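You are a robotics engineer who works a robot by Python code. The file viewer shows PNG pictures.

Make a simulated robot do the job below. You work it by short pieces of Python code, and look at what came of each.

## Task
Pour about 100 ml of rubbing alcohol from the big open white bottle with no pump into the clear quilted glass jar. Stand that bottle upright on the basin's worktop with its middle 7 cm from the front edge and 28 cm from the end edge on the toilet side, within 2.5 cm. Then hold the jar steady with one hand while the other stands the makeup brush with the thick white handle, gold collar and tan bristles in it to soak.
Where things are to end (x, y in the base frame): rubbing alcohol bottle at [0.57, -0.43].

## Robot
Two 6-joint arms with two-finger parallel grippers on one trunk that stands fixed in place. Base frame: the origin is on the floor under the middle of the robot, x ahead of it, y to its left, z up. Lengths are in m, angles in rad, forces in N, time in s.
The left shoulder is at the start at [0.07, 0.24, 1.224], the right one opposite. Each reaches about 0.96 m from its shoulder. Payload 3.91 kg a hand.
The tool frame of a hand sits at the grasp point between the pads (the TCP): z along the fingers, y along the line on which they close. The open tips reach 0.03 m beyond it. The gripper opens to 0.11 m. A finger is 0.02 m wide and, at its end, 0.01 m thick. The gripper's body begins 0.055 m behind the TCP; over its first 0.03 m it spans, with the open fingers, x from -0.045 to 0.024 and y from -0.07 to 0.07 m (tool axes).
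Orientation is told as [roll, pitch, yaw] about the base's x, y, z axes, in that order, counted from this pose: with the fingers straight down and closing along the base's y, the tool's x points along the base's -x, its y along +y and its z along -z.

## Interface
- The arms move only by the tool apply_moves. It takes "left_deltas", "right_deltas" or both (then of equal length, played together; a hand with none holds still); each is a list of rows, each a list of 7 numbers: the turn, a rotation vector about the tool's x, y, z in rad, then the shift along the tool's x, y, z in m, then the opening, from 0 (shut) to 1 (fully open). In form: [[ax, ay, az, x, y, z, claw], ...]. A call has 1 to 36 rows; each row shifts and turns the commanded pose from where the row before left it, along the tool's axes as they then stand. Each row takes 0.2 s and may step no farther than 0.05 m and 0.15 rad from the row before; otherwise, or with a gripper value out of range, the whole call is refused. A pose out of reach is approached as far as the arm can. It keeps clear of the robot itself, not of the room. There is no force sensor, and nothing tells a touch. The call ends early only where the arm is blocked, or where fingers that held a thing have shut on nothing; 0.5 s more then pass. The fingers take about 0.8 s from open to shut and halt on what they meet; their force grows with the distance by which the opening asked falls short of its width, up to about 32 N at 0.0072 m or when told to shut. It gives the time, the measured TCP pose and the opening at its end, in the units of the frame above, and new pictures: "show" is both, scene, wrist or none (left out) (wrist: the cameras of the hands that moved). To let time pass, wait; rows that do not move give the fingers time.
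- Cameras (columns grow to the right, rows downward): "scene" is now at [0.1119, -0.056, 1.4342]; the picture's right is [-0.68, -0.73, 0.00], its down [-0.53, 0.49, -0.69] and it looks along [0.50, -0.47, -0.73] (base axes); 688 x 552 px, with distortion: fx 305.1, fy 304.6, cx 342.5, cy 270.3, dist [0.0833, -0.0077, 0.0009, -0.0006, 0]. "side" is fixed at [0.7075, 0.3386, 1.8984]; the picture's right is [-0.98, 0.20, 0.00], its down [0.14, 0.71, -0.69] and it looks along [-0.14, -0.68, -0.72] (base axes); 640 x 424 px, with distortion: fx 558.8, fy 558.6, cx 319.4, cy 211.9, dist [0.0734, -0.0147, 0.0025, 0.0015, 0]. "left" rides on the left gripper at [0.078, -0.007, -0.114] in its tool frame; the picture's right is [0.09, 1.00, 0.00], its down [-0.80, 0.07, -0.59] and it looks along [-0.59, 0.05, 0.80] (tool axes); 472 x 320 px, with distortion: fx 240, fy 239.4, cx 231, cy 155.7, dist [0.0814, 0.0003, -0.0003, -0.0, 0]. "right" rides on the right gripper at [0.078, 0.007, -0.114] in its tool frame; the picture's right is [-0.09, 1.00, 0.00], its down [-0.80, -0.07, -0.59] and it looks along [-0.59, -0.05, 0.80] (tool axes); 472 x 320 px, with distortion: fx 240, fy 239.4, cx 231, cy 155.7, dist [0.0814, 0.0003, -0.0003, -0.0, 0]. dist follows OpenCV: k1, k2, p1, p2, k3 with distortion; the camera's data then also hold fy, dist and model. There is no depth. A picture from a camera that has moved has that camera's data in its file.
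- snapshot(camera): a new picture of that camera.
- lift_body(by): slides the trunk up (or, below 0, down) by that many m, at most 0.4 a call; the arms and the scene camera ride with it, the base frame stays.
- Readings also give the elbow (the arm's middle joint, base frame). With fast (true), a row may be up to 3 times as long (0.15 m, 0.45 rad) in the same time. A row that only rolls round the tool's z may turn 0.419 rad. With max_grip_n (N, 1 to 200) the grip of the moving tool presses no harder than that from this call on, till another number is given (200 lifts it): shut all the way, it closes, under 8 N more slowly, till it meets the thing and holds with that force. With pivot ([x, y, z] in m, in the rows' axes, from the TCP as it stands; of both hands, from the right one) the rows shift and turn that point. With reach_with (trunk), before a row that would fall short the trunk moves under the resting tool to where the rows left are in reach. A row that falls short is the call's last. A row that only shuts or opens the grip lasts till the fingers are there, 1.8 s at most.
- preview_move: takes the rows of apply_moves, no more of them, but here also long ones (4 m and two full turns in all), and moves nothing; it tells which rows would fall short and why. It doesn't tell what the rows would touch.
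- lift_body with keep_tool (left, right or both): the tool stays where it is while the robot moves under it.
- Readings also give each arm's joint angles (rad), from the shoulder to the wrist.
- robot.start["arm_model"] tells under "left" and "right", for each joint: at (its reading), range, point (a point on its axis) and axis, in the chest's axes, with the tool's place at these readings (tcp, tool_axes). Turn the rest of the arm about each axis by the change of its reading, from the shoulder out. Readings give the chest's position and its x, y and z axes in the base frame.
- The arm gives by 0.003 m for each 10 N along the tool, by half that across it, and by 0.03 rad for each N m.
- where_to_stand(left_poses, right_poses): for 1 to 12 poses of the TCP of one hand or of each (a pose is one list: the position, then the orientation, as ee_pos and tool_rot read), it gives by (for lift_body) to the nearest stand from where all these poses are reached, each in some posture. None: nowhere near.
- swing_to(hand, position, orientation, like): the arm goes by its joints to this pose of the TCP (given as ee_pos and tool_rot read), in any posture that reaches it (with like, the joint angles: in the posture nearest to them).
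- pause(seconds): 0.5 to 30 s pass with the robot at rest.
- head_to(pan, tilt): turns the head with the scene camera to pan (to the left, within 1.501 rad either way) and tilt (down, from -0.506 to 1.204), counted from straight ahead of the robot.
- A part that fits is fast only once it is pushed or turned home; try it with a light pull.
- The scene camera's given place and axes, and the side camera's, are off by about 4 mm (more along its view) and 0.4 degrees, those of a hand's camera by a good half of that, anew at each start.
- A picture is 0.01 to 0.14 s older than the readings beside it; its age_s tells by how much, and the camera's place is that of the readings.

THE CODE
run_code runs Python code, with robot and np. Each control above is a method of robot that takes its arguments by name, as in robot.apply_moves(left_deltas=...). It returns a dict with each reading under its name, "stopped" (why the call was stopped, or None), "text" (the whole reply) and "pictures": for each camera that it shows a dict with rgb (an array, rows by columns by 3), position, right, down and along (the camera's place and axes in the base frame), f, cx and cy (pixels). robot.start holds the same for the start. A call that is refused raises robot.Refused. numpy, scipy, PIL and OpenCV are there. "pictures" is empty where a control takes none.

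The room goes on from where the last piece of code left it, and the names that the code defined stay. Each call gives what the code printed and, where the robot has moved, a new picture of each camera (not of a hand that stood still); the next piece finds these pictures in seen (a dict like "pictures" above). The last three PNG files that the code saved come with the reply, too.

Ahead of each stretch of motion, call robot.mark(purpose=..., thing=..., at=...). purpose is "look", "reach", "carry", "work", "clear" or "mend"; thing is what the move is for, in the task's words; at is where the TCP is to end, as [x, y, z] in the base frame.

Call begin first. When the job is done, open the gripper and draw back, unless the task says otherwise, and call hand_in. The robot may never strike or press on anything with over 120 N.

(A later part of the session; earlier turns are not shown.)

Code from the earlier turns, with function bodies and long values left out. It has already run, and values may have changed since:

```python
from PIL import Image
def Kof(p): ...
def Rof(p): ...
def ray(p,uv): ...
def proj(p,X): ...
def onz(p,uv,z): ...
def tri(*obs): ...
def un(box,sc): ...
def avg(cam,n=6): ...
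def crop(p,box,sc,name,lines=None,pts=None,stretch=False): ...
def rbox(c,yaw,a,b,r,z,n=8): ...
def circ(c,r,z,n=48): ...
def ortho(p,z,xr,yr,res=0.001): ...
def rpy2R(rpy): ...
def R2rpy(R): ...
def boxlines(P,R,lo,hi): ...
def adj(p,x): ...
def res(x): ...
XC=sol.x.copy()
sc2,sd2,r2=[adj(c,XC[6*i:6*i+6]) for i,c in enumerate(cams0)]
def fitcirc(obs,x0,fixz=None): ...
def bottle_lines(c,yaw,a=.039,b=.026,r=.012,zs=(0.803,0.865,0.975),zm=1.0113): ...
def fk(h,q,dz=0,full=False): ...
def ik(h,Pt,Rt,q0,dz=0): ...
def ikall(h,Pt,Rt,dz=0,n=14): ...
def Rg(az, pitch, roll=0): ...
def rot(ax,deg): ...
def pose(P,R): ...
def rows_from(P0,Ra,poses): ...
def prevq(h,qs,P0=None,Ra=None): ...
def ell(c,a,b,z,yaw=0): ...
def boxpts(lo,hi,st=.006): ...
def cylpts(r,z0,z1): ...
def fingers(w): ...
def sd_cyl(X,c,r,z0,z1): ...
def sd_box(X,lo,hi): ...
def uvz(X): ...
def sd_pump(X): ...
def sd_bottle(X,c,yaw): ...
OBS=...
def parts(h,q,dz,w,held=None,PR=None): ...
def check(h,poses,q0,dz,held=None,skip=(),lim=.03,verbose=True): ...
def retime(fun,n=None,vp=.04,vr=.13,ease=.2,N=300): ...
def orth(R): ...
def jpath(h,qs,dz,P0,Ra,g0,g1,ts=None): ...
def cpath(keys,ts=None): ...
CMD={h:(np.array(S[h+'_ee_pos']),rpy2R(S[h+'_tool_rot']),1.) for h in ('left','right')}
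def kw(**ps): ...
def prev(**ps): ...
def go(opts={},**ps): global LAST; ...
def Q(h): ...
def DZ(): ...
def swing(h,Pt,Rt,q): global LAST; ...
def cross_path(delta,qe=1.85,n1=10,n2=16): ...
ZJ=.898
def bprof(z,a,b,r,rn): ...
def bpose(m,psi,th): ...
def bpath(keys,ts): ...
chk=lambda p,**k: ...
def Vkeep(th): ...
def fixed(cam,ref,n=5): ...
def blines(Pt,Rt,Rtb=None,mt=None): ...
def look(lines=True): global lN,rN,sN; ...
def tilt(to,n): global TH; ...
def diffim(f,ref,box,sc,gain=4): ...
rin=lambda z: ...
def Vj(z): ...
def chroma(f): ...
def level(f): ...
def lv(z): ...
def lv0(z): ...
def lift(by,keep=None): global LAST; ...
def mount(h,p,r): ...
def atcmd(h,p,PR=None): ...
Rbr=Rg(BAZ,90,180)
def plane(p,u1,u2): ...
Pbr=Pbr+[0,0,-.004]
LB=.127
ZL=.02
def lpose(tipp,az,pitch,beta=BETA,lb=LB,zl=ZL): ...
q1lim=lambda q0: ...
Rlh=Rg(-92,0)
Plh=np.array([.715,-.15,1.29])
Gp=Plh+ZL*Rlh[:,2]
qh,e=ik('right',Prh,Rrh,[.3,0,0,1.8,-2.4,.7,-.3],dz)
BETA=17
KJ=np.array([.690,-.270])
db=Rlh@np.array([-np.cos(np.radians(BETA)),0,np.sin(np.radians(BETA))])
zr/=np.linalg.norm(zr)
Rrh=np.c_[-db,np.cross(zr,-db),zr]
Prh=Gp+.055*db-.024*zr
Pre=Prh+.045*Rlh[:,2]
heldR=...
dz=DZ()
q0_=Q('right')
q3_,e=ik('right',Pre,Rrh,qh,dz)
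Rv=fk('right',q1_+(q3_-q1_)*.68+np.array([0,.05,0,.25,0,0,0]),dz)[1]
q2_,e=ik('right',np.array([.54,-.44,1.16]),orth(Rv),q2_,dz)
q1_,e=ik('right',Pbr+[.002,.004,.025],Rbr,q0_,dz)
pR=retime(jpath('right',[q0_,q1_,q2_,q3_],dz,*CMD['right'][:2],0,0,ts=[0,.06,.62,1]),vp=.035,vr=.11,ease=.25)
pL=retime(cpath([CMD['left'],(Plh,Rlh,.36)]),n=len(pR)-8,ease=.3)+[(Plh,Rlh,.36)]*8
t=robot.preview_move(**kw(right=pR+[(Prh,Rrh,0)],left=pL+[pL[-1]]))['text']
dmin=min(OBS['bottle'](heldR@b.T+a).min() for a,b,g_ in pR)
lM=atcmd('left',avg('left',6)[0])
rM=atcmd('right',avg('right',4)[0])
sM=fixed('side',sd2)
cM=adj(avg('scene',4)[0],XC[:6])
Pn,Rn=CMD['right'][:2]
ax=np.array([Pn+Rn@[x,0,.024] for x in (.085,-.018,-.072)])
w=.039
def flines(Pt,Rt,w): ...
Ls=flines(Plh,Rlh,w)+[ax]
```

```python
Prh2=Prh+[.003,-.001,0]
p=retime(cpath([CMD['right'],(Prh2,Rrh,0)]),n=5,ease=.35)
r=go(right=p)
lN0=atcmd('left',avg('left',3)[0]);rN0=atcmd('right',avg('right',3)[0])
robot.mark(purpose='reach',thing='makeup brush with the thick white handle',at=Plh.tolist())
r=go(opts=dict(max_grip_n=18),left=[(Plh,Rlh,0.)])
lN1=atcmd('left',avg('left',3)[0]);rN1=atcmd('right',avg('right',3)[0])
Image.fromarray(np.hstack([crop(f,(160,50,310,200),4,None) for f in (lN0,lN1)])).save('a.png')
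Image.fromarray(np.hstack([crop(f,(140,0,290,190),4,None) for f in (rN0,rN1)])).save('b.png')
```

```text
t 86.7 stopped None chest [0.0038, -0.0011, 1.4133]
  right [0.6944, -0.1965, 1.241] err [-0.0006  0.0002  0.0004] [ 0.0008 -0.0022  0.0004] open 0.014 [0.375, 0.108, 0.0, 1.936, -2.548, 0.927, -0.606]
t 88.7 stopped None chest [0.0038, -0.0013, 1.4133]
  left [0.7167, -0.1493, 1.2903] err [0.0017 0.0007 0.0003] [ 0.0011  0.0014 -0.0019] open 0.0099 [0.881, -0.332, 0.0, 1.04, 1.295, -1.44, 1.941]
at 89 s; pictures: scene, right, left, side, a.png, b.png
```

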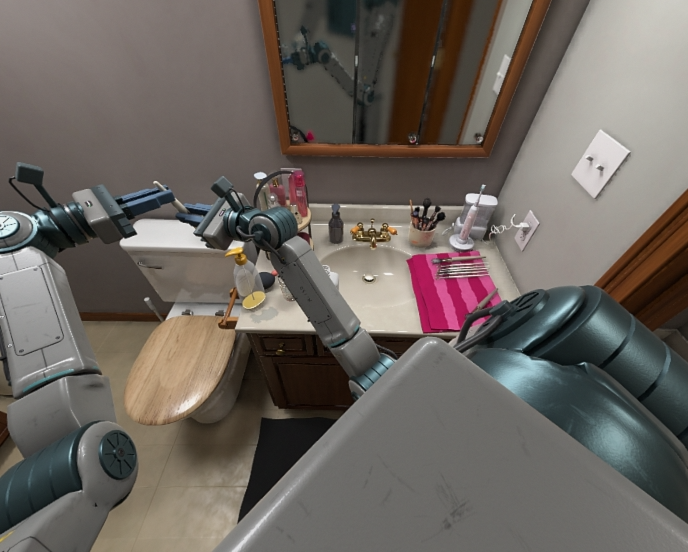

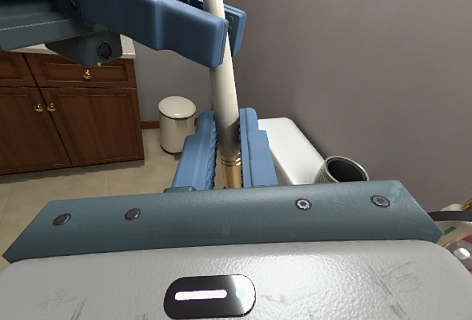

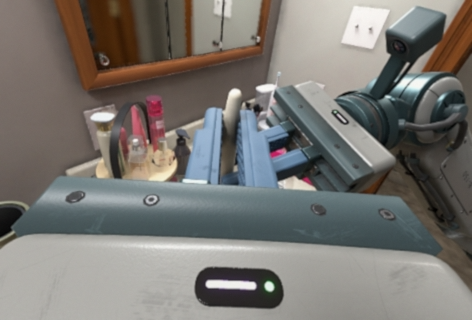

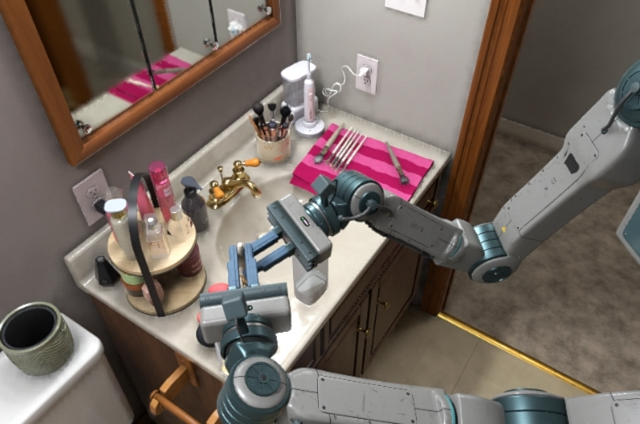

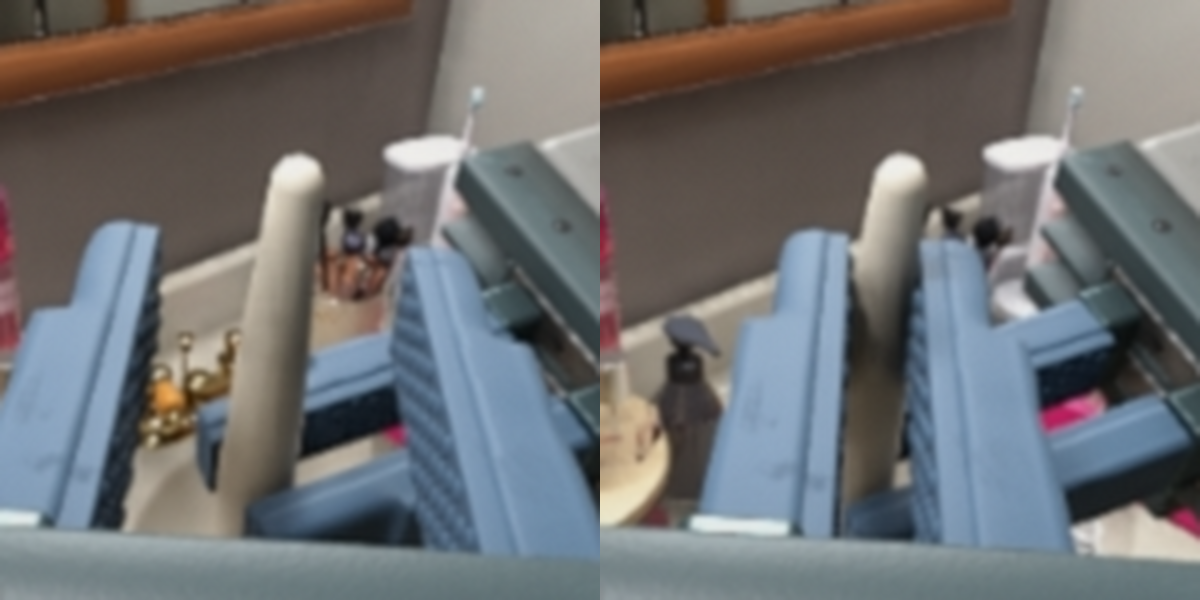

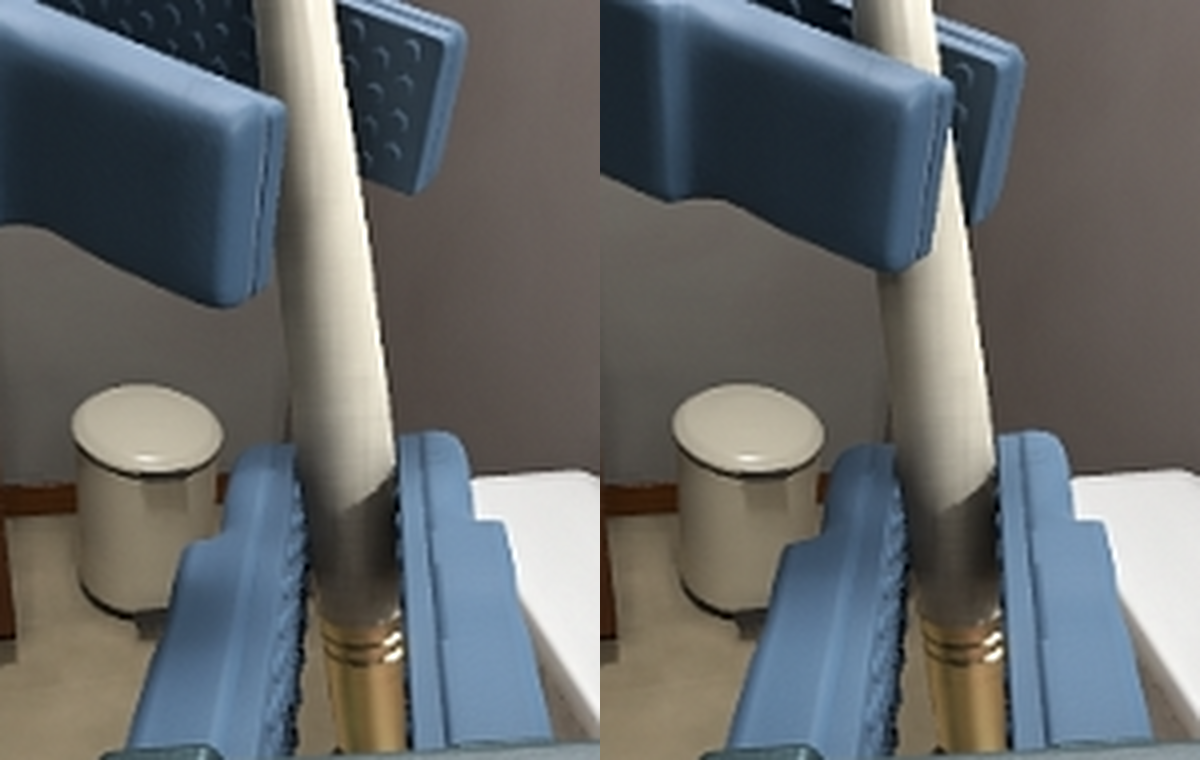

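```python
robot.mark(purpose='clear',thing='makeup brush with the thick white handle',at=(Prh2-.035*Rrh[:,2]).tolist())
r=go(right=[(Prh2,Rrh,.32)])
print(r['left_opening'])
def sd_seg(X,a,b,r_):
    t=np.clip((X-a)@(b-a)/((b-a)@(b-a)),0,1);return np.linalg.norm(X-a-t[:,None]*(b-a),axis=1)-r_
bdir=lambda:np.array([-np.cos(np.radians(BETA)),0,np.sin(np.radians(BETA))])
def sd_left(X):
    Y=(X-CMD['left'][0])@CMD['left'][1];return np.minimum(sd_box(Y,(-.046,-.06,-.25),(.03,.06,-.055)),sd_box(Y,(-.011,-.022,-.055),(.011,.022,.03)))
def sd_brush(X):
    Y=(X-CMD['left'][0])@CMD['left'][1];g0=np.array([0,0,ZL]);return sd_seg(Y,g0-.03*bdir(),g0+LB*bdir(),.009)
OBS['left']=sd_left;OBS['brush']=sd_brush
JC=np.array([.712,-.389])
Rj=Rg(-40,20);Pj=np.r_[JC,.85]-.014*Rj[:,2]
dz=DZ();q0_=Q('right')
q1_,e=ik('right',Prh2-.03*Rrh[:,2],Rrh,q0_,dz)
q3_,e=ik('right',Pj+[0,0,.24+.085]-.02*Rj[:,2],Rj,[0.34,0.04,0.0,1.6,-0.8,-1.,-2.3],dz);print(q1_,q3_,e)
q2_=np.array([.27,.2,0,1.83,-1.6,0,-1.55])
pR=retime(jpath('right',[q0_,q1_,q2_,q3_],dz,*CMD['right'][:2],.32,.82,ts=[0,.12,.55,1]),vp=.035,vr=.11,ease=.2)
qs=check('right',pR,q0_,dz,lim=.08);print(np.c_[np.array([a[0] for a in pR]),qs[:,4:]].round(3))
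prev(right=pR+[(Pj+[0,0,.24],Rj,.82)])
```

```text
t 89.5 stopped None chest [0.0038, -0.0013, 1.4133]
  right [0.6944, -0.196, 1.2407] err [-0.0006  0.0007  0.0001] [ 0.0019 -0.0005 -0.0018] open 0.0357 [0.375, 0.106, 0.0, 1.936, -2.548, 0.929, -0.604]
0.0099
[ 0.3291  0.1677  0.      2.0025 -2.5228  0.933  -0.5571] [ 0.4136  0.0433  0.      1.8165 -0.6652 -1.2099 -2.557 ] 1.4108296712864335e-14
right 27 rows; qmin [ 0.27  0.04  0.    1.82 -2.54 -1.21 -2.56] qmax [ 0.41  0.2   0.    1.99 -0.67  0.92 -0.56] end [ 0.41  0.04  0.    1.82 -0.67 -1.21 -2.56]
  near: {('body', 'left'): (0.06, 0), ('body', 'brush'): (0.069, 10), ('box', 'brush'): (0.071, 0), ('fing', 'left'): (0.005, 7), ('fing', 'brush'): (0.006, 1)}
[[ 0.692 -0.199  1.241 -2.539  0.92  -0.601]
 [ 0.685 -0.204  1.242 -2.536  0.922 -0.58 ]
 [ 0.672 -0.211  1.241 -2.515  0.924 -0.564]
 [ 0.67  -0.208  1.238 -2.426  0.859 -0.641]
 [ 0.672 -0.207  1.243 -2.327  0.768 -0.744]
 [ 0.674 -0.209  1.251 -2.213  0.657 -0.869]
 [ 0.677 -0.216  1.26  -2.097  0.544 -0.996]
 [ 0.679 -0.227  1.269 -1.983  0.429 -1.123]
 [ 0.682 -0.242  1.276 -1.871  0.316 -1.248]
 [ 0.684 -0.26   1.281 -1.758  0.206 -1.372]
 [ 0.685 -0.279  1.285 -1.632  0.098 -1.509]
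 [ 0.685 -0.299  1.288 -2.112 -0.01  -1.037]
 [ 0.684 -0.318  1.29  -1.539 -0.113 -1.617]
 [ 0.684 -0.336  1.29  -1.431 -0.216 -1.732]
 [ 0.684 -0.353  1.287 -1.34  -0.318 -1.83 ]
 [ 0.684 -0.367  1.281 -1.255 -0.419 -1.921]
 [ 0.685 -0.379  1.273 -1.173 -0.519 -2.008]
 [ 0.685 -0.388  1.263 -1.096 -0.619 -2.092]
 [ 0.686 -0.393  1.252 -1.02  -0.717 -2.173]
 [ 0.687 -0.395  1.239 -0.948 -0.814 -2.251]
 [ 0.688 -0.394  1.226 -0.878 -0.909 -2.327]
 [ 0.688 -0.39   1.214 -0.812 -1.001 -2.399]
 [ 0.688 -0.384  1.203 -0.757 -1.078 -2.457]
 [ 0.688 -0.378  1.196 -0.716 -1.136 -2.502]
 [ 0.688 -0.373  1.191 -0.688 -1.177 -2.533]
 [ 0.688 -0.37   1.188 -0.671 -1.202 -2.551]
 [ 0.688 -0.368  1.187 -0.665 -1.21  -2.557]]
preview: every row is in reach
at 90 s; pictures: scene, right, left, side
```

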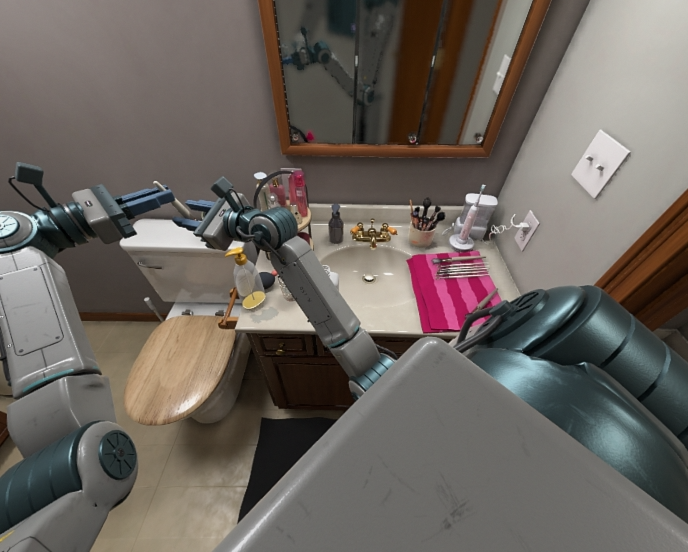

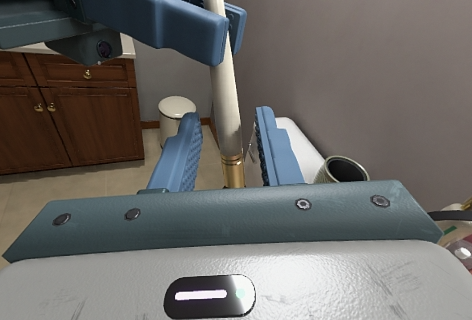

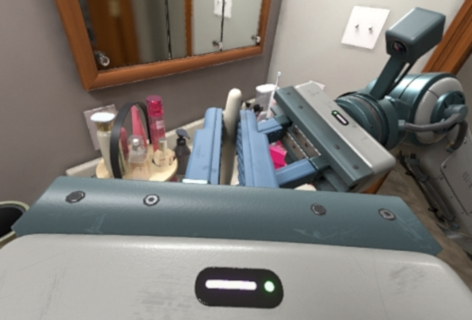

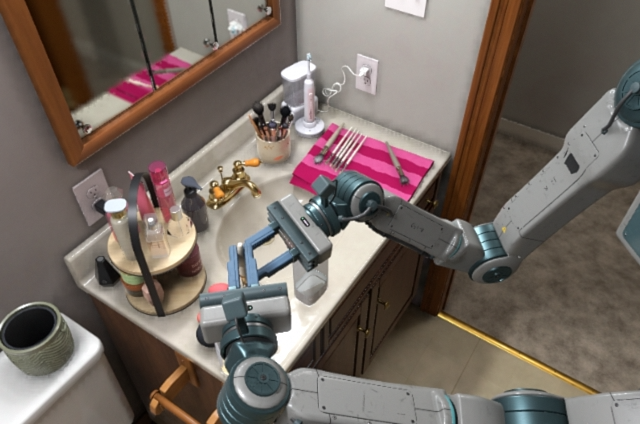

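```python
q1_,e=ik('right',Prh2-.04*Rrh[:,2],Rrh,q0_,dz)
q2_=np.array([.12,.30,0,1.93,-1.6,0,-1.55])
f0=jpath('right',[q0_,q1_,q2_,q3_],dz,*CMD['right'][:2],0,0,ts=[0,.14,.55,1])
f1=lambda s:(*f0(s)[:2],float(np.interp(s,[0,.4,.9],[.32,.32,.8])))
pR=retime(f1,vp=.035,vr=.11,ease=.2)
qs=check('right',pR[3:],q0_,dz,lim=.08);print(np.array([a[0] for a in pR[::2]]).round(3))
t=robot.preview_move(**kw(right=pR+[(Pj+[0,0,.24],Rj,.8)]))['text'];print(t)
for d_ in (.12,.16,.2,.24): check('right',[(pR[-1][0]-[0,0,d_],Rj,.8)],qs[-1],dz-d_,skip=('left','brush'),lim=.04)
dmin=min(min(sd_left(fingers(g_*.11)@b.T+a).min(),sd_brush(fingers(g_*.11)@b.T+a).min()) for a,b,g_ in pR[3:]);print(dmin)
if t.startswith('every') and dmin>.018:
    robot.mark(purpose='reach',thing='clear quilted glass jar',at=Pj.tolist())
    r=go(right=pR)
```

```text
right 24 rows; qmin [ 0.12  0.04  0.    1.82 -2.48 -1.21 -2.56] qmax [ 0.41  0.3   0.    2.01 -0.67  0.91 -0.57] end [ 0.41  0.04  0.    1.82 -0.67 -1.21 -2.56]
  near: {('body', 'brush'): (0.074, 23), ('fing', 'left'): (0.048, 0), ('fing', 'brush'): (0.027, 0)}
[[ 0.692 -0.199  1.241]
 [ 0.671 -0.21   1.248]
 [ 0.651 -0.218  1.227]
 [ 0.642 -0.227  1.235]
 [ 0.637 -0.254  1.246]
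 [ 0.637 -0.292  1.252]
 [ 0.64  -0.333  1.255]
 [ 0.644 -0.369  1.251]
 [ 0.65  -0.396  1.24 ]
 [ 0.658 -0.411  1.224]
 [ 0.668 -0.409  1.207]
 [ 0.679 -0.392  1.193]
 [ 0.685 -0.375  1.188]
 [ 0.688 -0.368  1.187]]
every row is in reach
right 1 rows; qmin [ 0.41  0.04  0.    1.82 -0.67 -1.21 -2.56] qmax [ 0.41  0.04  0.    1.82 -0.67 -1.21 -2.56] end [ 0.41  0.04  0.    1.82 -0.67 -1.21 -2.56]
  near: {}
right 1 rows; qmin [ 0.41  0.04  0.    1.82 -0.67 -1.21 -2.56] qmax [ 0.41  0.04  0.    1.82 -0.67 -1.21 -2.56] end [ 0.41  0.04  0.    1.82 -0.67 -1.21 -2.56]
  near: {}
right 1 rows; qmin [ 0.41  0.04  0.    1.82 -0.67 -1.21 -2.56] qmax [ 0.41  0.04  0.    1.82 -0.67 -1.21 -2.56] end [ 0.41  0.04  0.    1.82 -0.67 -1.21 -2.56]
  near: {('body', 'bottle'): (0.02, 0), ('fing', 'pump'): (0.036, 0), ('fing', 'bottle'): (0.025, 0)}
right 1 rows; qmin [ 0.41  0.04  0.    1.82 -0.67 -1.21 -2.56] qmax [ 0.41  0.04  0.    1.82 -0.67 -1.21 -2.56] end [ 0.41  0.04  0.    1.82 -0.67 -1.21 -2.56]
  near: {('body', 'bottle'): (0.018, 0), ('fing', 'jar'): (0.03, 0), ('fing', 'pump'): (0.027, 0), ('fing', 'bottle'): (0.018, 0)}
0.026890084647929288
t 95.3 stopped None chest [0.0038, -0.0012, 1.4133]
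  right [0.6874, -0.3686, 1.1868] err [-0.0001 -0.0001  0.0002] [ 0.004  -0.0011  0.0049] open 0.0875 [0.412, 0.04, 0.0, 1.836, -0.66, -1.22, -2.567]
at 95 s; pictures: scene, right, side
```

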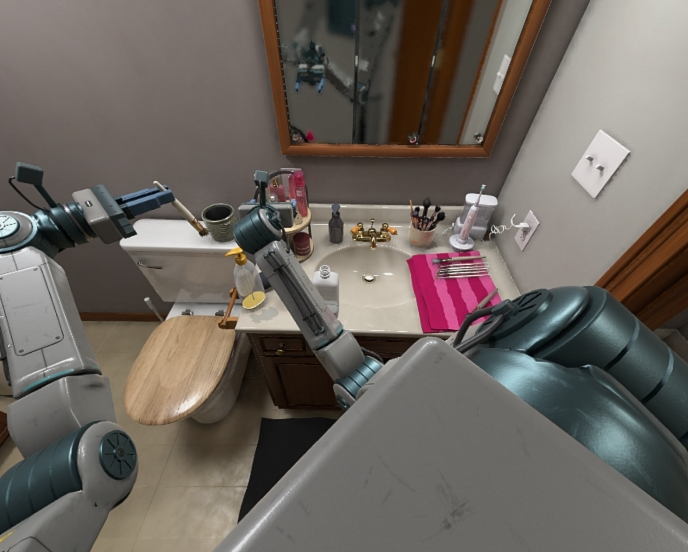

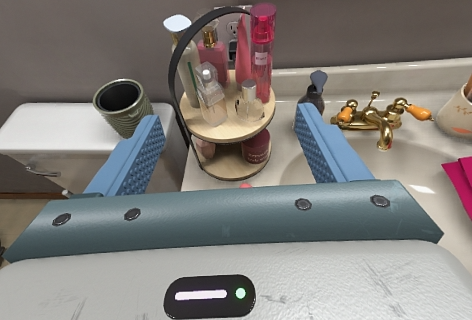

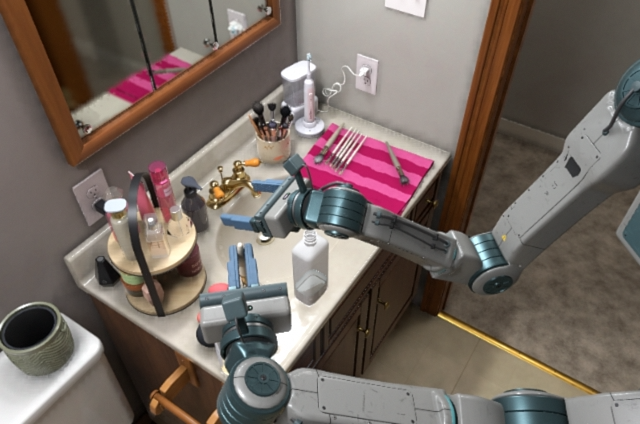

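```python
r=lift(-.24)
rO=atcmd('right',avg('right',4)[0]);sO=fixed('side',sd2);cO=adj(avg('scene',4)[0],XC[:6])
def brush_axis():
    Pt,Rt=CMD['left'][:2];g0=np.array([0,0,ZL]);return np.array([Pt+Rt@(g0+s*bdir()) for s in (-.03,.073,LB)])
JL=[circ(JC,.032,ZJ),circ(JC,.0265,.803)]
crop(rO,(100,60,380,220),4,'a.png',lines=JL)
crop(cO,(140,160,320,330),6,'b.png',lines=JL+[brush_axis()],pts=brush_axis())
```

```text
t: 98.9
left_ee_pos: [0.7138, -0.149, 1.0512]
left_tool_rot: [0.749, 1.569, 2.283]
left_opening: 0.0099
left_joint angles: [0.88, -0.332, 0.0, 1.04, 1.293, -1.44, 1.939]
left_elbow: [0.3798, 0.1085, 0.9423]
right_ee_pos: [0.6863, -0.367, 0.948]
right_tool_rot: [-0.01, 1.22, 2.436]
right_opening: 0.0875
right_joint angles: [0.412, 0.04, 0.0, 1.834, -0.66, -1.218, -2.567]
right_elbow: [0.2514, -0.2546, 0.805]
trunk travel left (down, up): [-0.669, 0.271]
chest position: [0.0049, -0.0006, 1.1743]
chest axes: [[1.0, 0.0, -0.0034], [0.0, 1.0, 0.0008], [0.0034, -0.0008, 1.0]]
head pan, tilt: [-0.752, 0.81]
left cmd err [-0.0012  0.001   0.0012]
right cmd err [-0.0012  0.0015  0.0014]
at 99 s; pictures: scene, right, left, side, a.png, b.png
```

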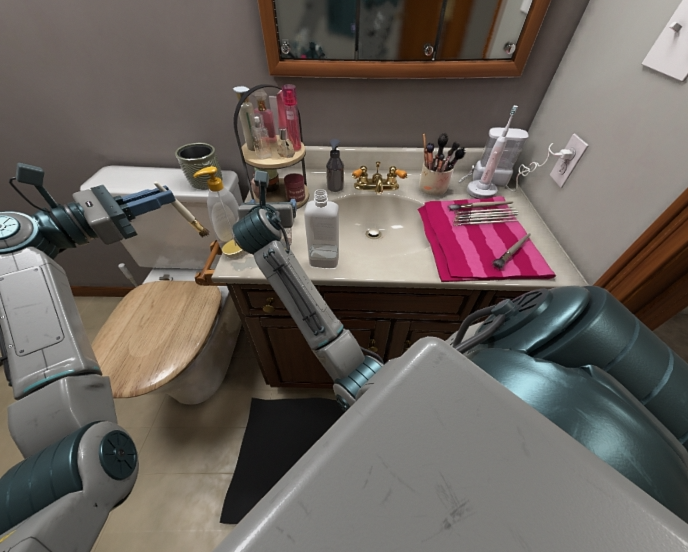

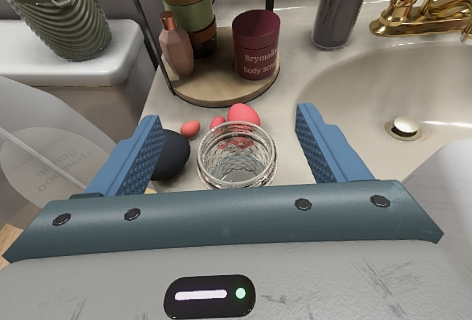

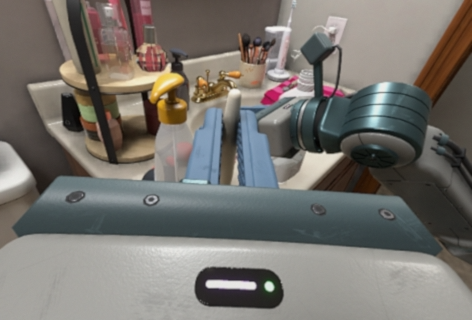

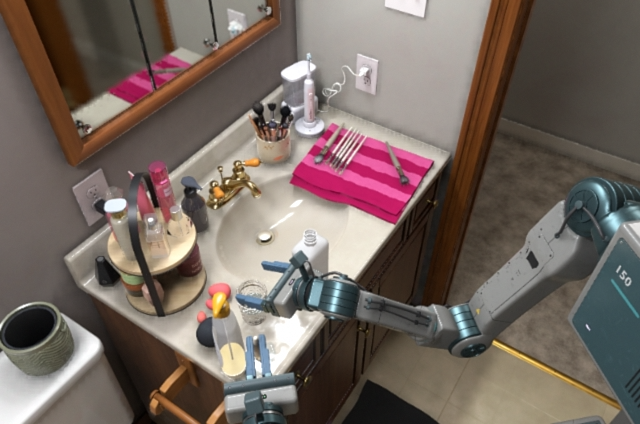

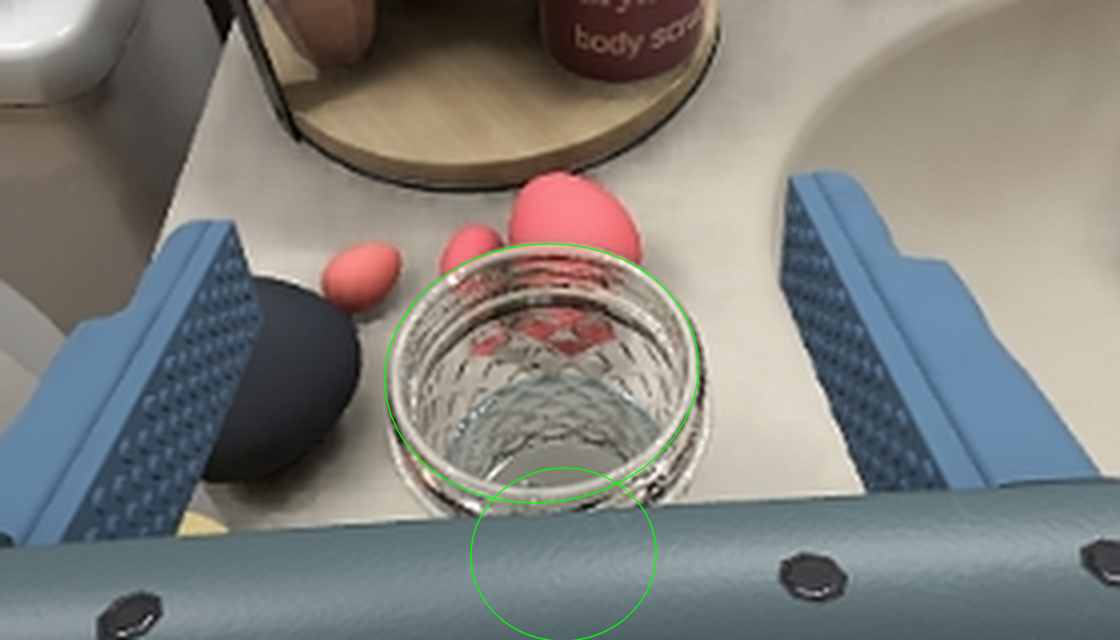

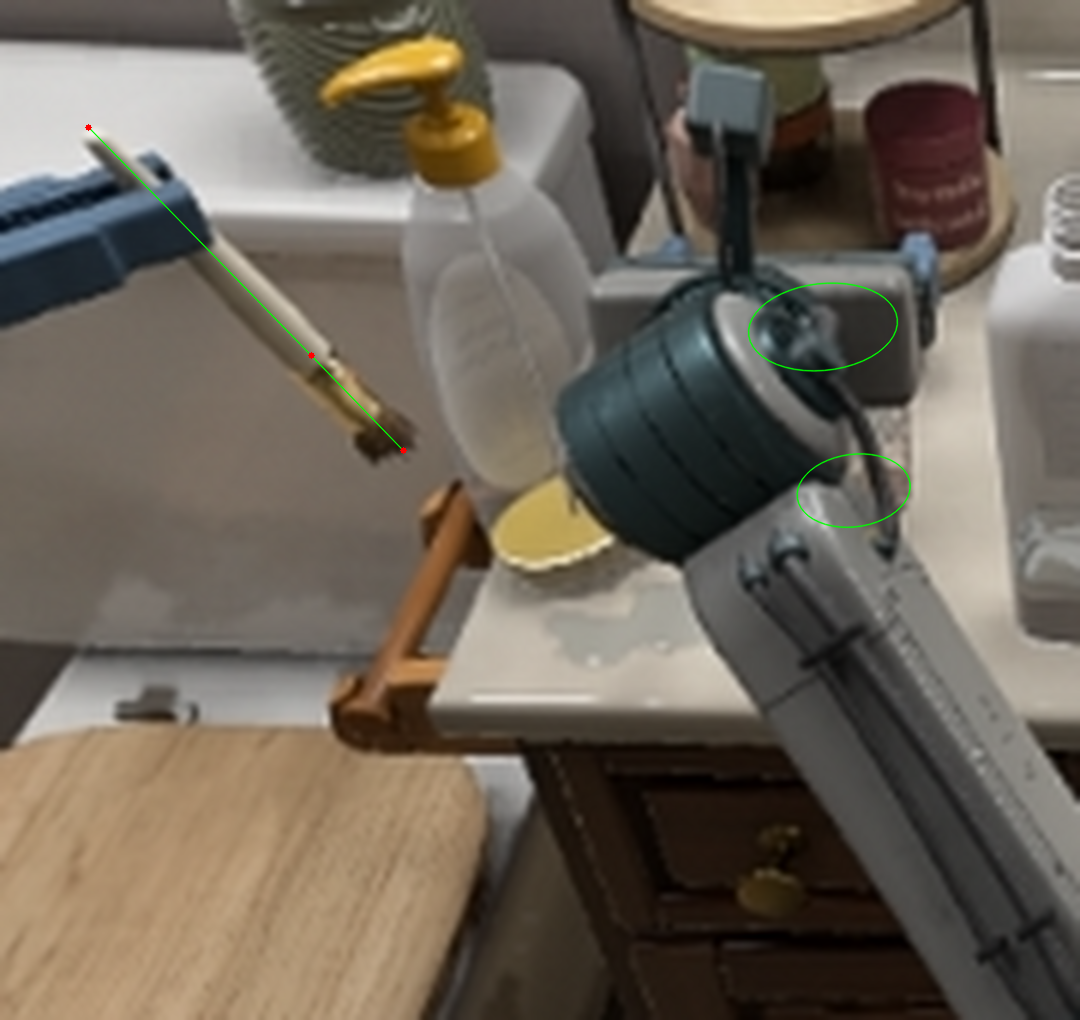

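```python
Pj=np.r_[JC,.85]-.014*Rj[:,2]+.001*Rj[:,1]
p=retime(cpath([CMD['right'],(Pj+[0,0,.03]-.008*Rj[:,2],Rj,.8),(Pj,Rj,.8)]),n=8,ease=.35)
check('right',p,Q('right'),DZ(),lim=.035)
r=go(right=p)
rP=atcmd('right',avg('right',3)[0])
if r['stopped'] is None:
    r=go(opts=dict(max_grip_n=18),right=[(Pj,Rj,0.)])
rQ=atcmd('right',avg('right',3)[0])
Image.fromarray(np.hstack([crop(f,(130,0,330,200),3,None,lines=JL[:1]) for f in (rP,rQ)])).save('a.png')
```

```text
right 8 rows; qmin [ 0.34  0.04  0.    1.64 -0.72 -1.2  -2.55] qmax [ 0.41  0.07  0.    1.81 -0.67 -1.02 -2.37] end [ 0.34  0.07  0.    1.64 -0.72 -1.02 -2.37]
  near: {('body', 'jar'): (0.021, 7), ('body', 'bottle'): (0.017, 5), ('box', 'top'): (0.028, 7), ('fing', 'top'): (0.033, 7), ('fing', 'jar'): (0.008, 6), ('fing', 'pump'): (0.023, 4), ('fing', 'sponge'): (0.015, 7), ('fing', 'bottle'): (0.018, 0)}
t 100.8 stopped None chest [0.0051, -0.0007, 1.1743]
  right [0.7005, -0.382, 0.8563] err [-0.0008 -0.0007  0.0015] [ 0.0037 -0.0009  0.0039] open 0.0875 [0.335, 0.066, 0.0, 1.658, -0.716, -1.026, -2.381]
t 102.6 stopped None chest [0.0051, -0.0006, 1.1743]
  right [0.7006, -0.3819, 0.8562] err [-0.0007 -0.0006  0.0014] [ 0.0037 -0.0009  0.0039] open 0.0631 [0.335, 0.066, 0.0, 1.656, -0.716, -1.026, -2.381]
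at 103 s; pictures: scene, right, left, side, a.png
```

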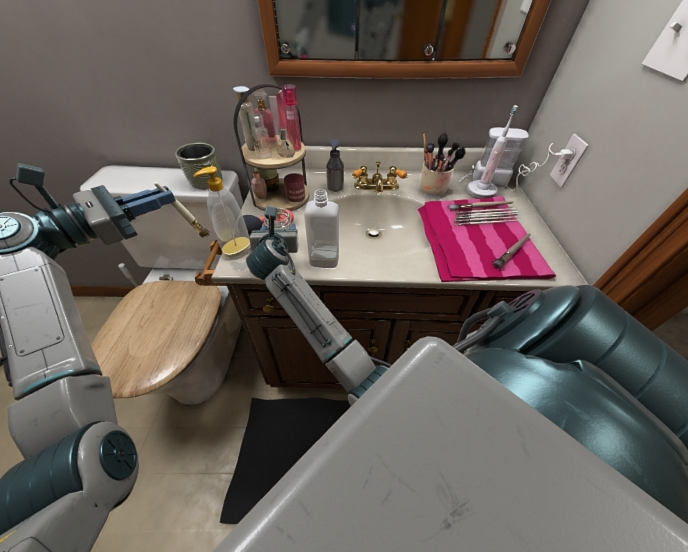

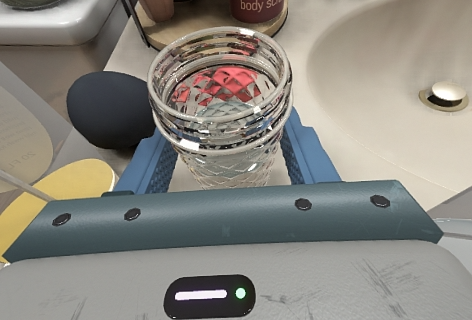

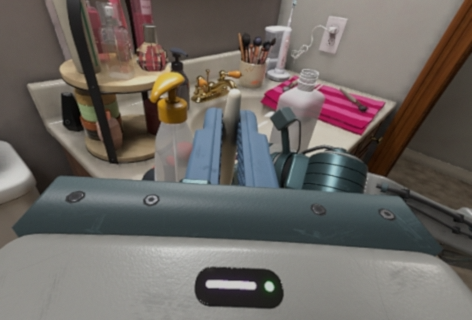

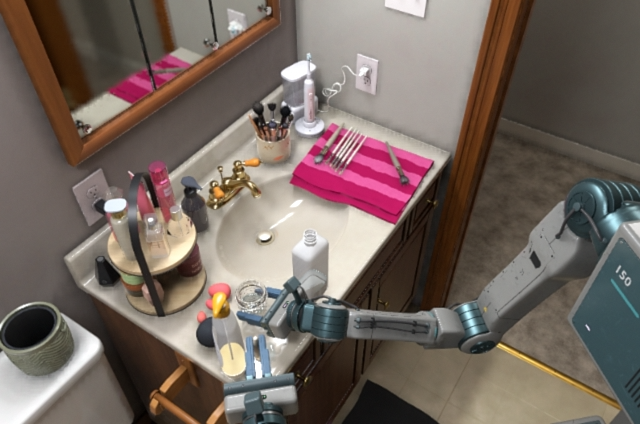

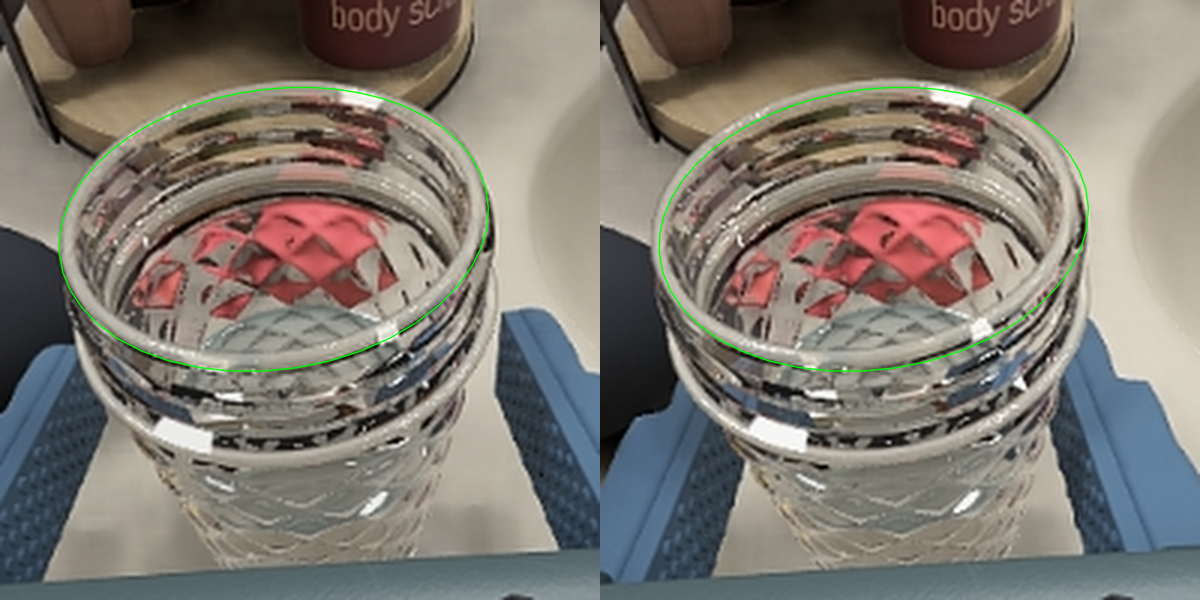

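```python
jt=Rj.T@(np.r_[JC,.85]-Pj);jt[1]=0
heldJ=(np.vstack([circ(JC,r_,z,24) for z,r_ in [(.8,.027),(.82,.03),(.85,.032),(.88,.035),(.898,.033)]])-Pj)@Rj
def jpose(xy,az,up=0.): Rt=Rg(az,20);return np.r_[xy,.85+up]-Rt@jt,Rt,0.
KAZ=-23
pK=retime(cpath([(Pj,Rj,0.),jpose(JC+[-.001,.001],-40,.008),jpose((JC+KJ)/2+[-.012,-.002],-33,.011),jpose(KJ+[0,-.001],KAZ,.007),jpose(KJ,KAZ,-.0003)]),n=14,ease=.3)
check('right',[(a,b,.575) for a,b,g_ in pK],Q('right'),DZ(),held=heldJ,skip=('jar',),lim=.05)
LAZ=-102;ld=Rg(LAZ,0)[:2,2]
Ltop=(*lpose([*(KJ-.002*ld),.917],LAZ,-5),0.);Lend=(*lpose([*(KJ+.007*ld),.811],LAZ,1),0.)
pT=retime(cpath([CMD['left'],Ltop]),n=7,ease=.35);pI=retime(cpath([Ltop,Lend]),n=10,ease=.35)
qs=check('left',pT+pI,Q('left'),DZ(),skip=('left','brush','jar'),lim=.05);print([round(q[1]-q1lim(q[0]),3) for q in qs])
prev(right=pK+[pK[-1]]*17,left=[CMD['left']]*14+pT+pI)
for a,b,g_ in pI:
    g0=a+b@[0,0,ZL];d_=b@bdir();s=(ZJ-g0[2])/d_[2];print(np.round(np.linalg.norm((g0+s*d_)[:2]-KJ),4),end=' ')
```

```text
right 14 rows; qmin [ 0.22 -0.13  0.    1.64 -0.72 -1.04 -2.71] qmax [ 0.34  0.07  0.    1.81 -0.59 -0.87 -2.37] end [ 0.22 -0.13  0.    1.79 -0.6  -0.87 -2.7 ]
  near: {('body', 'top'): (0.048, 13), ('body', 'pump'): (0.038, 1), ('body', 'bottle'): (0.017, 0), ('body', 'brush'): (0.043, 8), ('box', 'top'): (0.03, 0), ('flange', 'bottle'): (0.041, 0), ('fing', 'top'): (0.033, 13), ('fing', 'pump'): (0.014, 7), ('fing', 'sponge'): (0.025, 0), ('fing', 'bottle'): (0.032, 0), ('fing', 'brush'): (0.049, 10), ('held', 'top'): (-0.002, 13), ('held', 'pump'): (0.015, 10), ('held', 'sponge'): (0.032, 0), ('held', 'brush'): (0.033, 11)}
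left 17 rows; qmin [ 0.89 -0.39  0.    0.4   1.3  -1.47  1.46] qmax [ 1.03 -0.34  0.    1.    1.44 -1.42  1.92] end [ 1.03 -0.39  0.    0.4   1.37 -1.42  1.46]
  near: {('fing', 'pump'): (0.039, 16)}
[np.float64(0.041), np.float64(0.037), np.float64(0.031), np.float64(0.027), np.float64(0.025), np.float64(0.02), np.float64(0.018), np.float64(0.017), np.float64(0.017), np.float64(0.016), np.float64(0.015), np.float64(0.015), np.float64(0.015), np.float64(0.014), np.float64(0.015), np.float64(0.015), np.float64(0.015)]
preview: every row is in reach
0.0097 0.0074 0.0038 0.0006 0.0045 0.0079 0.0106 0.0122 0.0131 0.0133
at 103 s; pictures: scene, side
```

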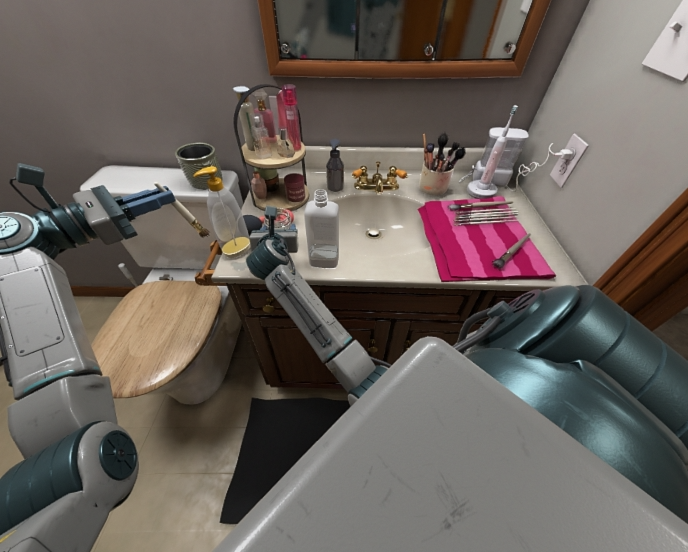

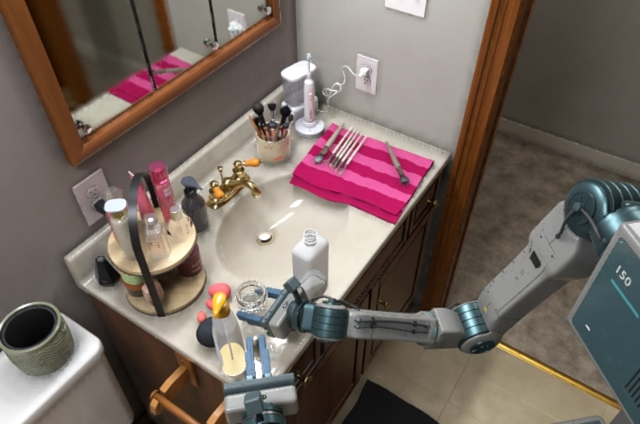

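```python
KJ=np.array([.691,-.273])
pK=retime(cpath([(Pj,Rj,0.),jpose(JC+[-.002,.002],-40,.008),jpose((JC+KJ)/2+[-.016,-.002],-32,.011),jpose(KJ+[-.001,-.002],KAZ,.007),jpose(KJ,KAZ,-.0005)]),n=15,ease=.3)
check('right',[(a,b,.575) for a,b,g_ in pK],Q('right'),DZ(),held=heldJ,skip=('jar',),lim=.03)
Ltop=(*lpose([*(KJ-.005*ld),.915],LAZ,-5),0.);Lend=(*lpose([*(KJ+.005*ld),.811],LAZ,1),0.)
pT=retime(cpath([CMD['left'],(*lpose([.703,-.235,.928],-97,-3),0.),Ltop]),n=7,ease=.35);pI=retime(cpath([Ltop,Lend]),n=10,ease=.35)
t=robot.preview_move(**kw(right=pK+[pK[-1]]*17,left=[CMD['left']]*15+pT+pI))['text'];print(t)
if t.startswith('every'):
    robot.mark(purpose='carry',thing='clear quilted glass jar',at=pK[-1][0].tolist())
    r=go(right=pK)
    if r['stopped'] is None:
        robot.mark(purpose='carry',thing='makeup brush with the thick white handle',at=Lend[0].tolist())
        r=go(left=pT)
    rR=atcmd('right',avg('right',3)[0]);sR=fixed('side',sd2,3);cR=adj(avg('scene',3)[0],XC[:6])
    KL=[circ(KJ,.032,ZJ),circ(KJ,.0265,.803)]
    crop(rR,(100,0,360,200),4,'a.png',lines=KL[:1]+[brush_axis()],pts=brush_axis()[1:])
    crop(cR,(180,180,290,300),8,'b.png',lines=KL+[brush_axis()],pts=brush_axis())
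    crop(sR,(215,290,315,400),8,'c.png',lines=KL+[brush_axis()],pts=brush_axis())
```

```text
right 15 rows; qmin [ 0.22 -0.12  0.    1.64 -0.72 -1.04 -2.71] qmax [ 0.34  0.07  0.    1.81 -0.58 -0.87 -2.37] end [ 0.22 -0.12  0.    1.79 -0.59 -0.87 -2.7 ]
  near: {('body', 'bottle'): (0.017, 0), ('fing', 'pump'): (0.018, 8), ('fing', 'sponge'): (0.025, 0), ('held', 'top'): (-0.002, 14), ('held', 'pump'): (0.015, 14)}
every row is in reach
t 106.6 stopped None chest [0.005, -0.0003, 1.1743]
  right [0.6779, -0.2681, 0.8555] err [-0.001  -0.0002  0.0012] [0.0008 0.0037 0.001 ] open 0.0631 [0.223, -0.124, 0.0, 1.81, -0.585, -0.885, -2.712]
t 108.6 stopped None chest [0.0052, -0.0006, 1.1743]
  left [0.7057, -0.2064, 1.0326] err [ 0.0005 -0.0003  0.    ] [-0.      0.0022 -0.0003] open 0.0099 [0.99, -0.382, 0.0, 0.709, 1.435, -1.478, 1.719]
at 109 s; pictures: scene, right, left, side, a.png, b.png, c.png
```

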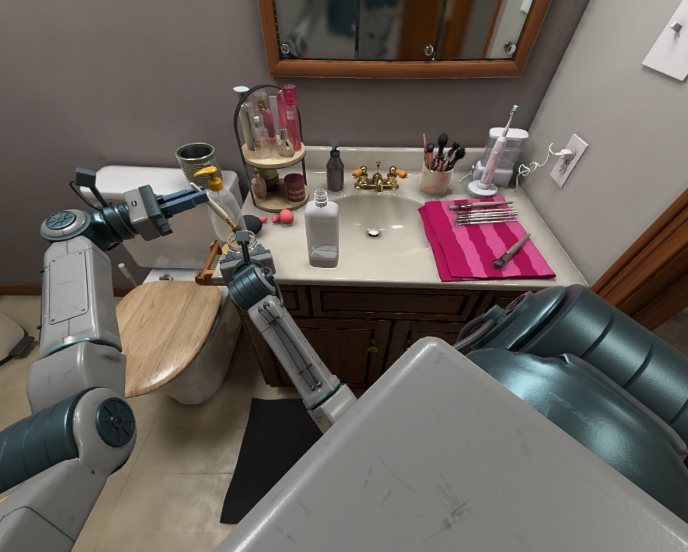

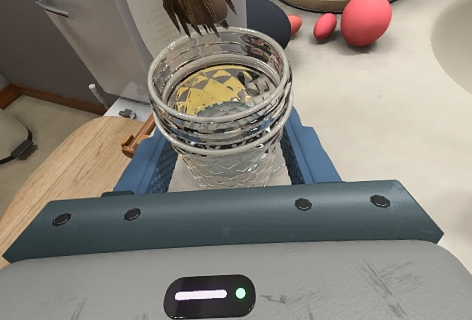

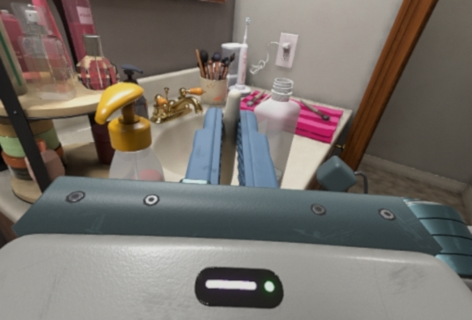

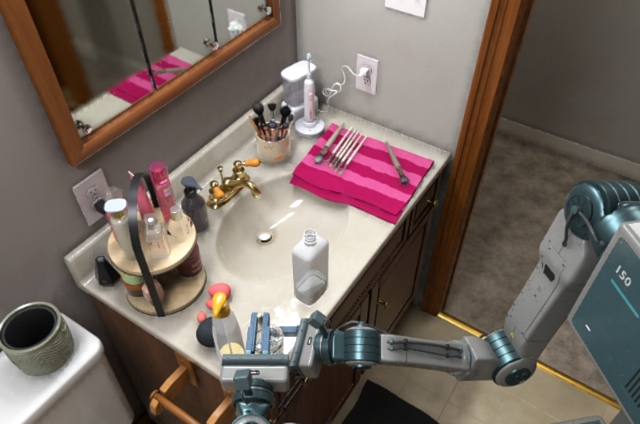

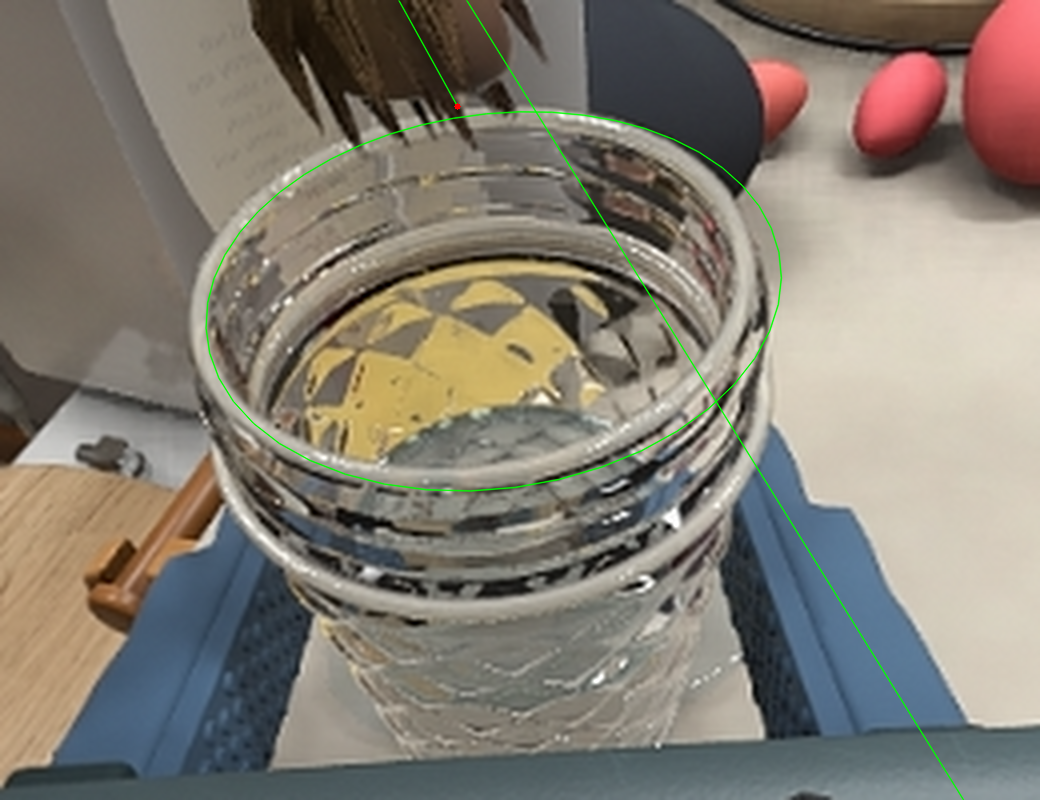

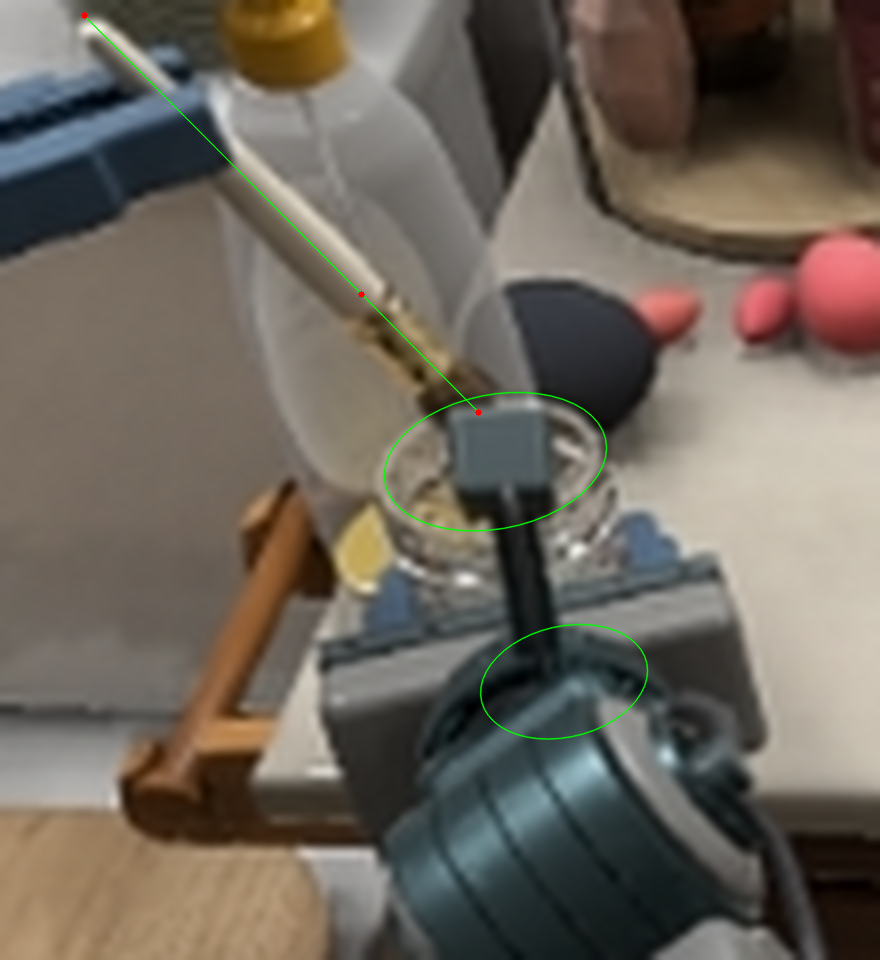

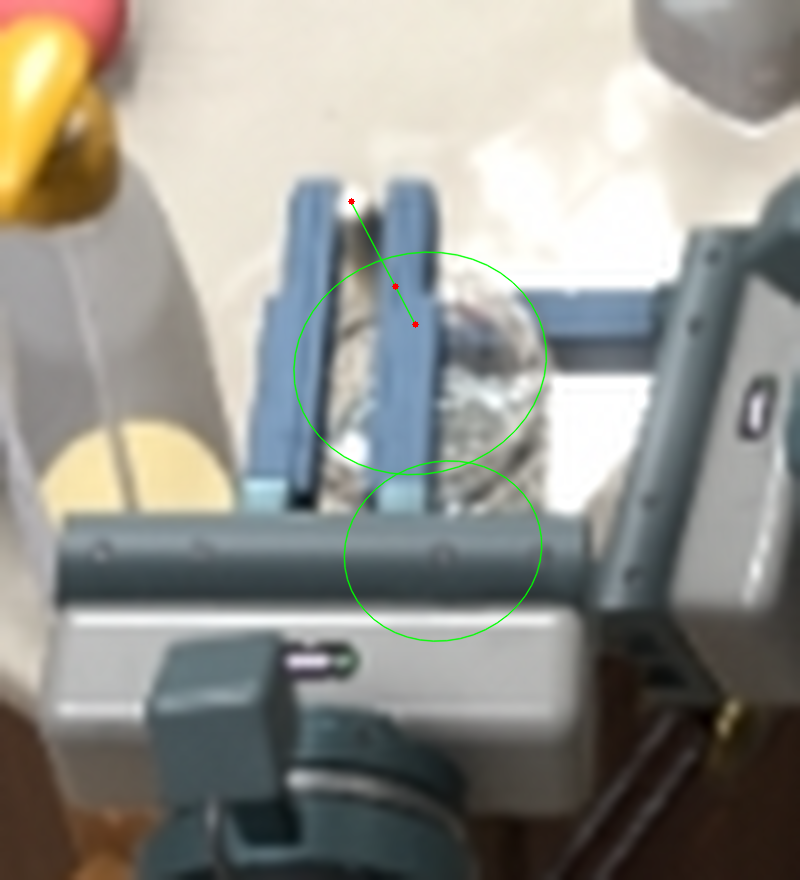

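```python
Lend=(*lpose([*(KJ+.006*ld),.8105],LAZ,1),0.);pI=retime(cpath([Ltop,Lend]),n=11,ease=.35)
t=robot.preview_move(**kw(left=pI))['text'];print(t)
if t.startswith('every'):
    r=go(left=pI);print(r['right_ee_pos'],r['right_opening'])
    rS=atcmd('right',avg('right',3)[0]);cS=adj(avg('scene',3)[0],XC[:6])
    crop(rS,(60,0,340,200),4,'a.png');crop(cS,(180,190,290,300),8,'b.png')
```

```text
every row is in reach
t 111.2 stopped None chest [0.0046, -0.0004, 1.1744]
  left [0.7015, -0.2284, 0.934] err [ 0.0012  0.0009 -0.0001] [-0.0073  0.0032 -0.0053] open 0.0099 [1.03, -0.386, 0.0, 0.405, 1.379, -1.428, 1.468]
[0.6779, -0.2685, 0.8554] 0.0631
at 111 s; pictures: scene, left, side, a.png, b.png
```

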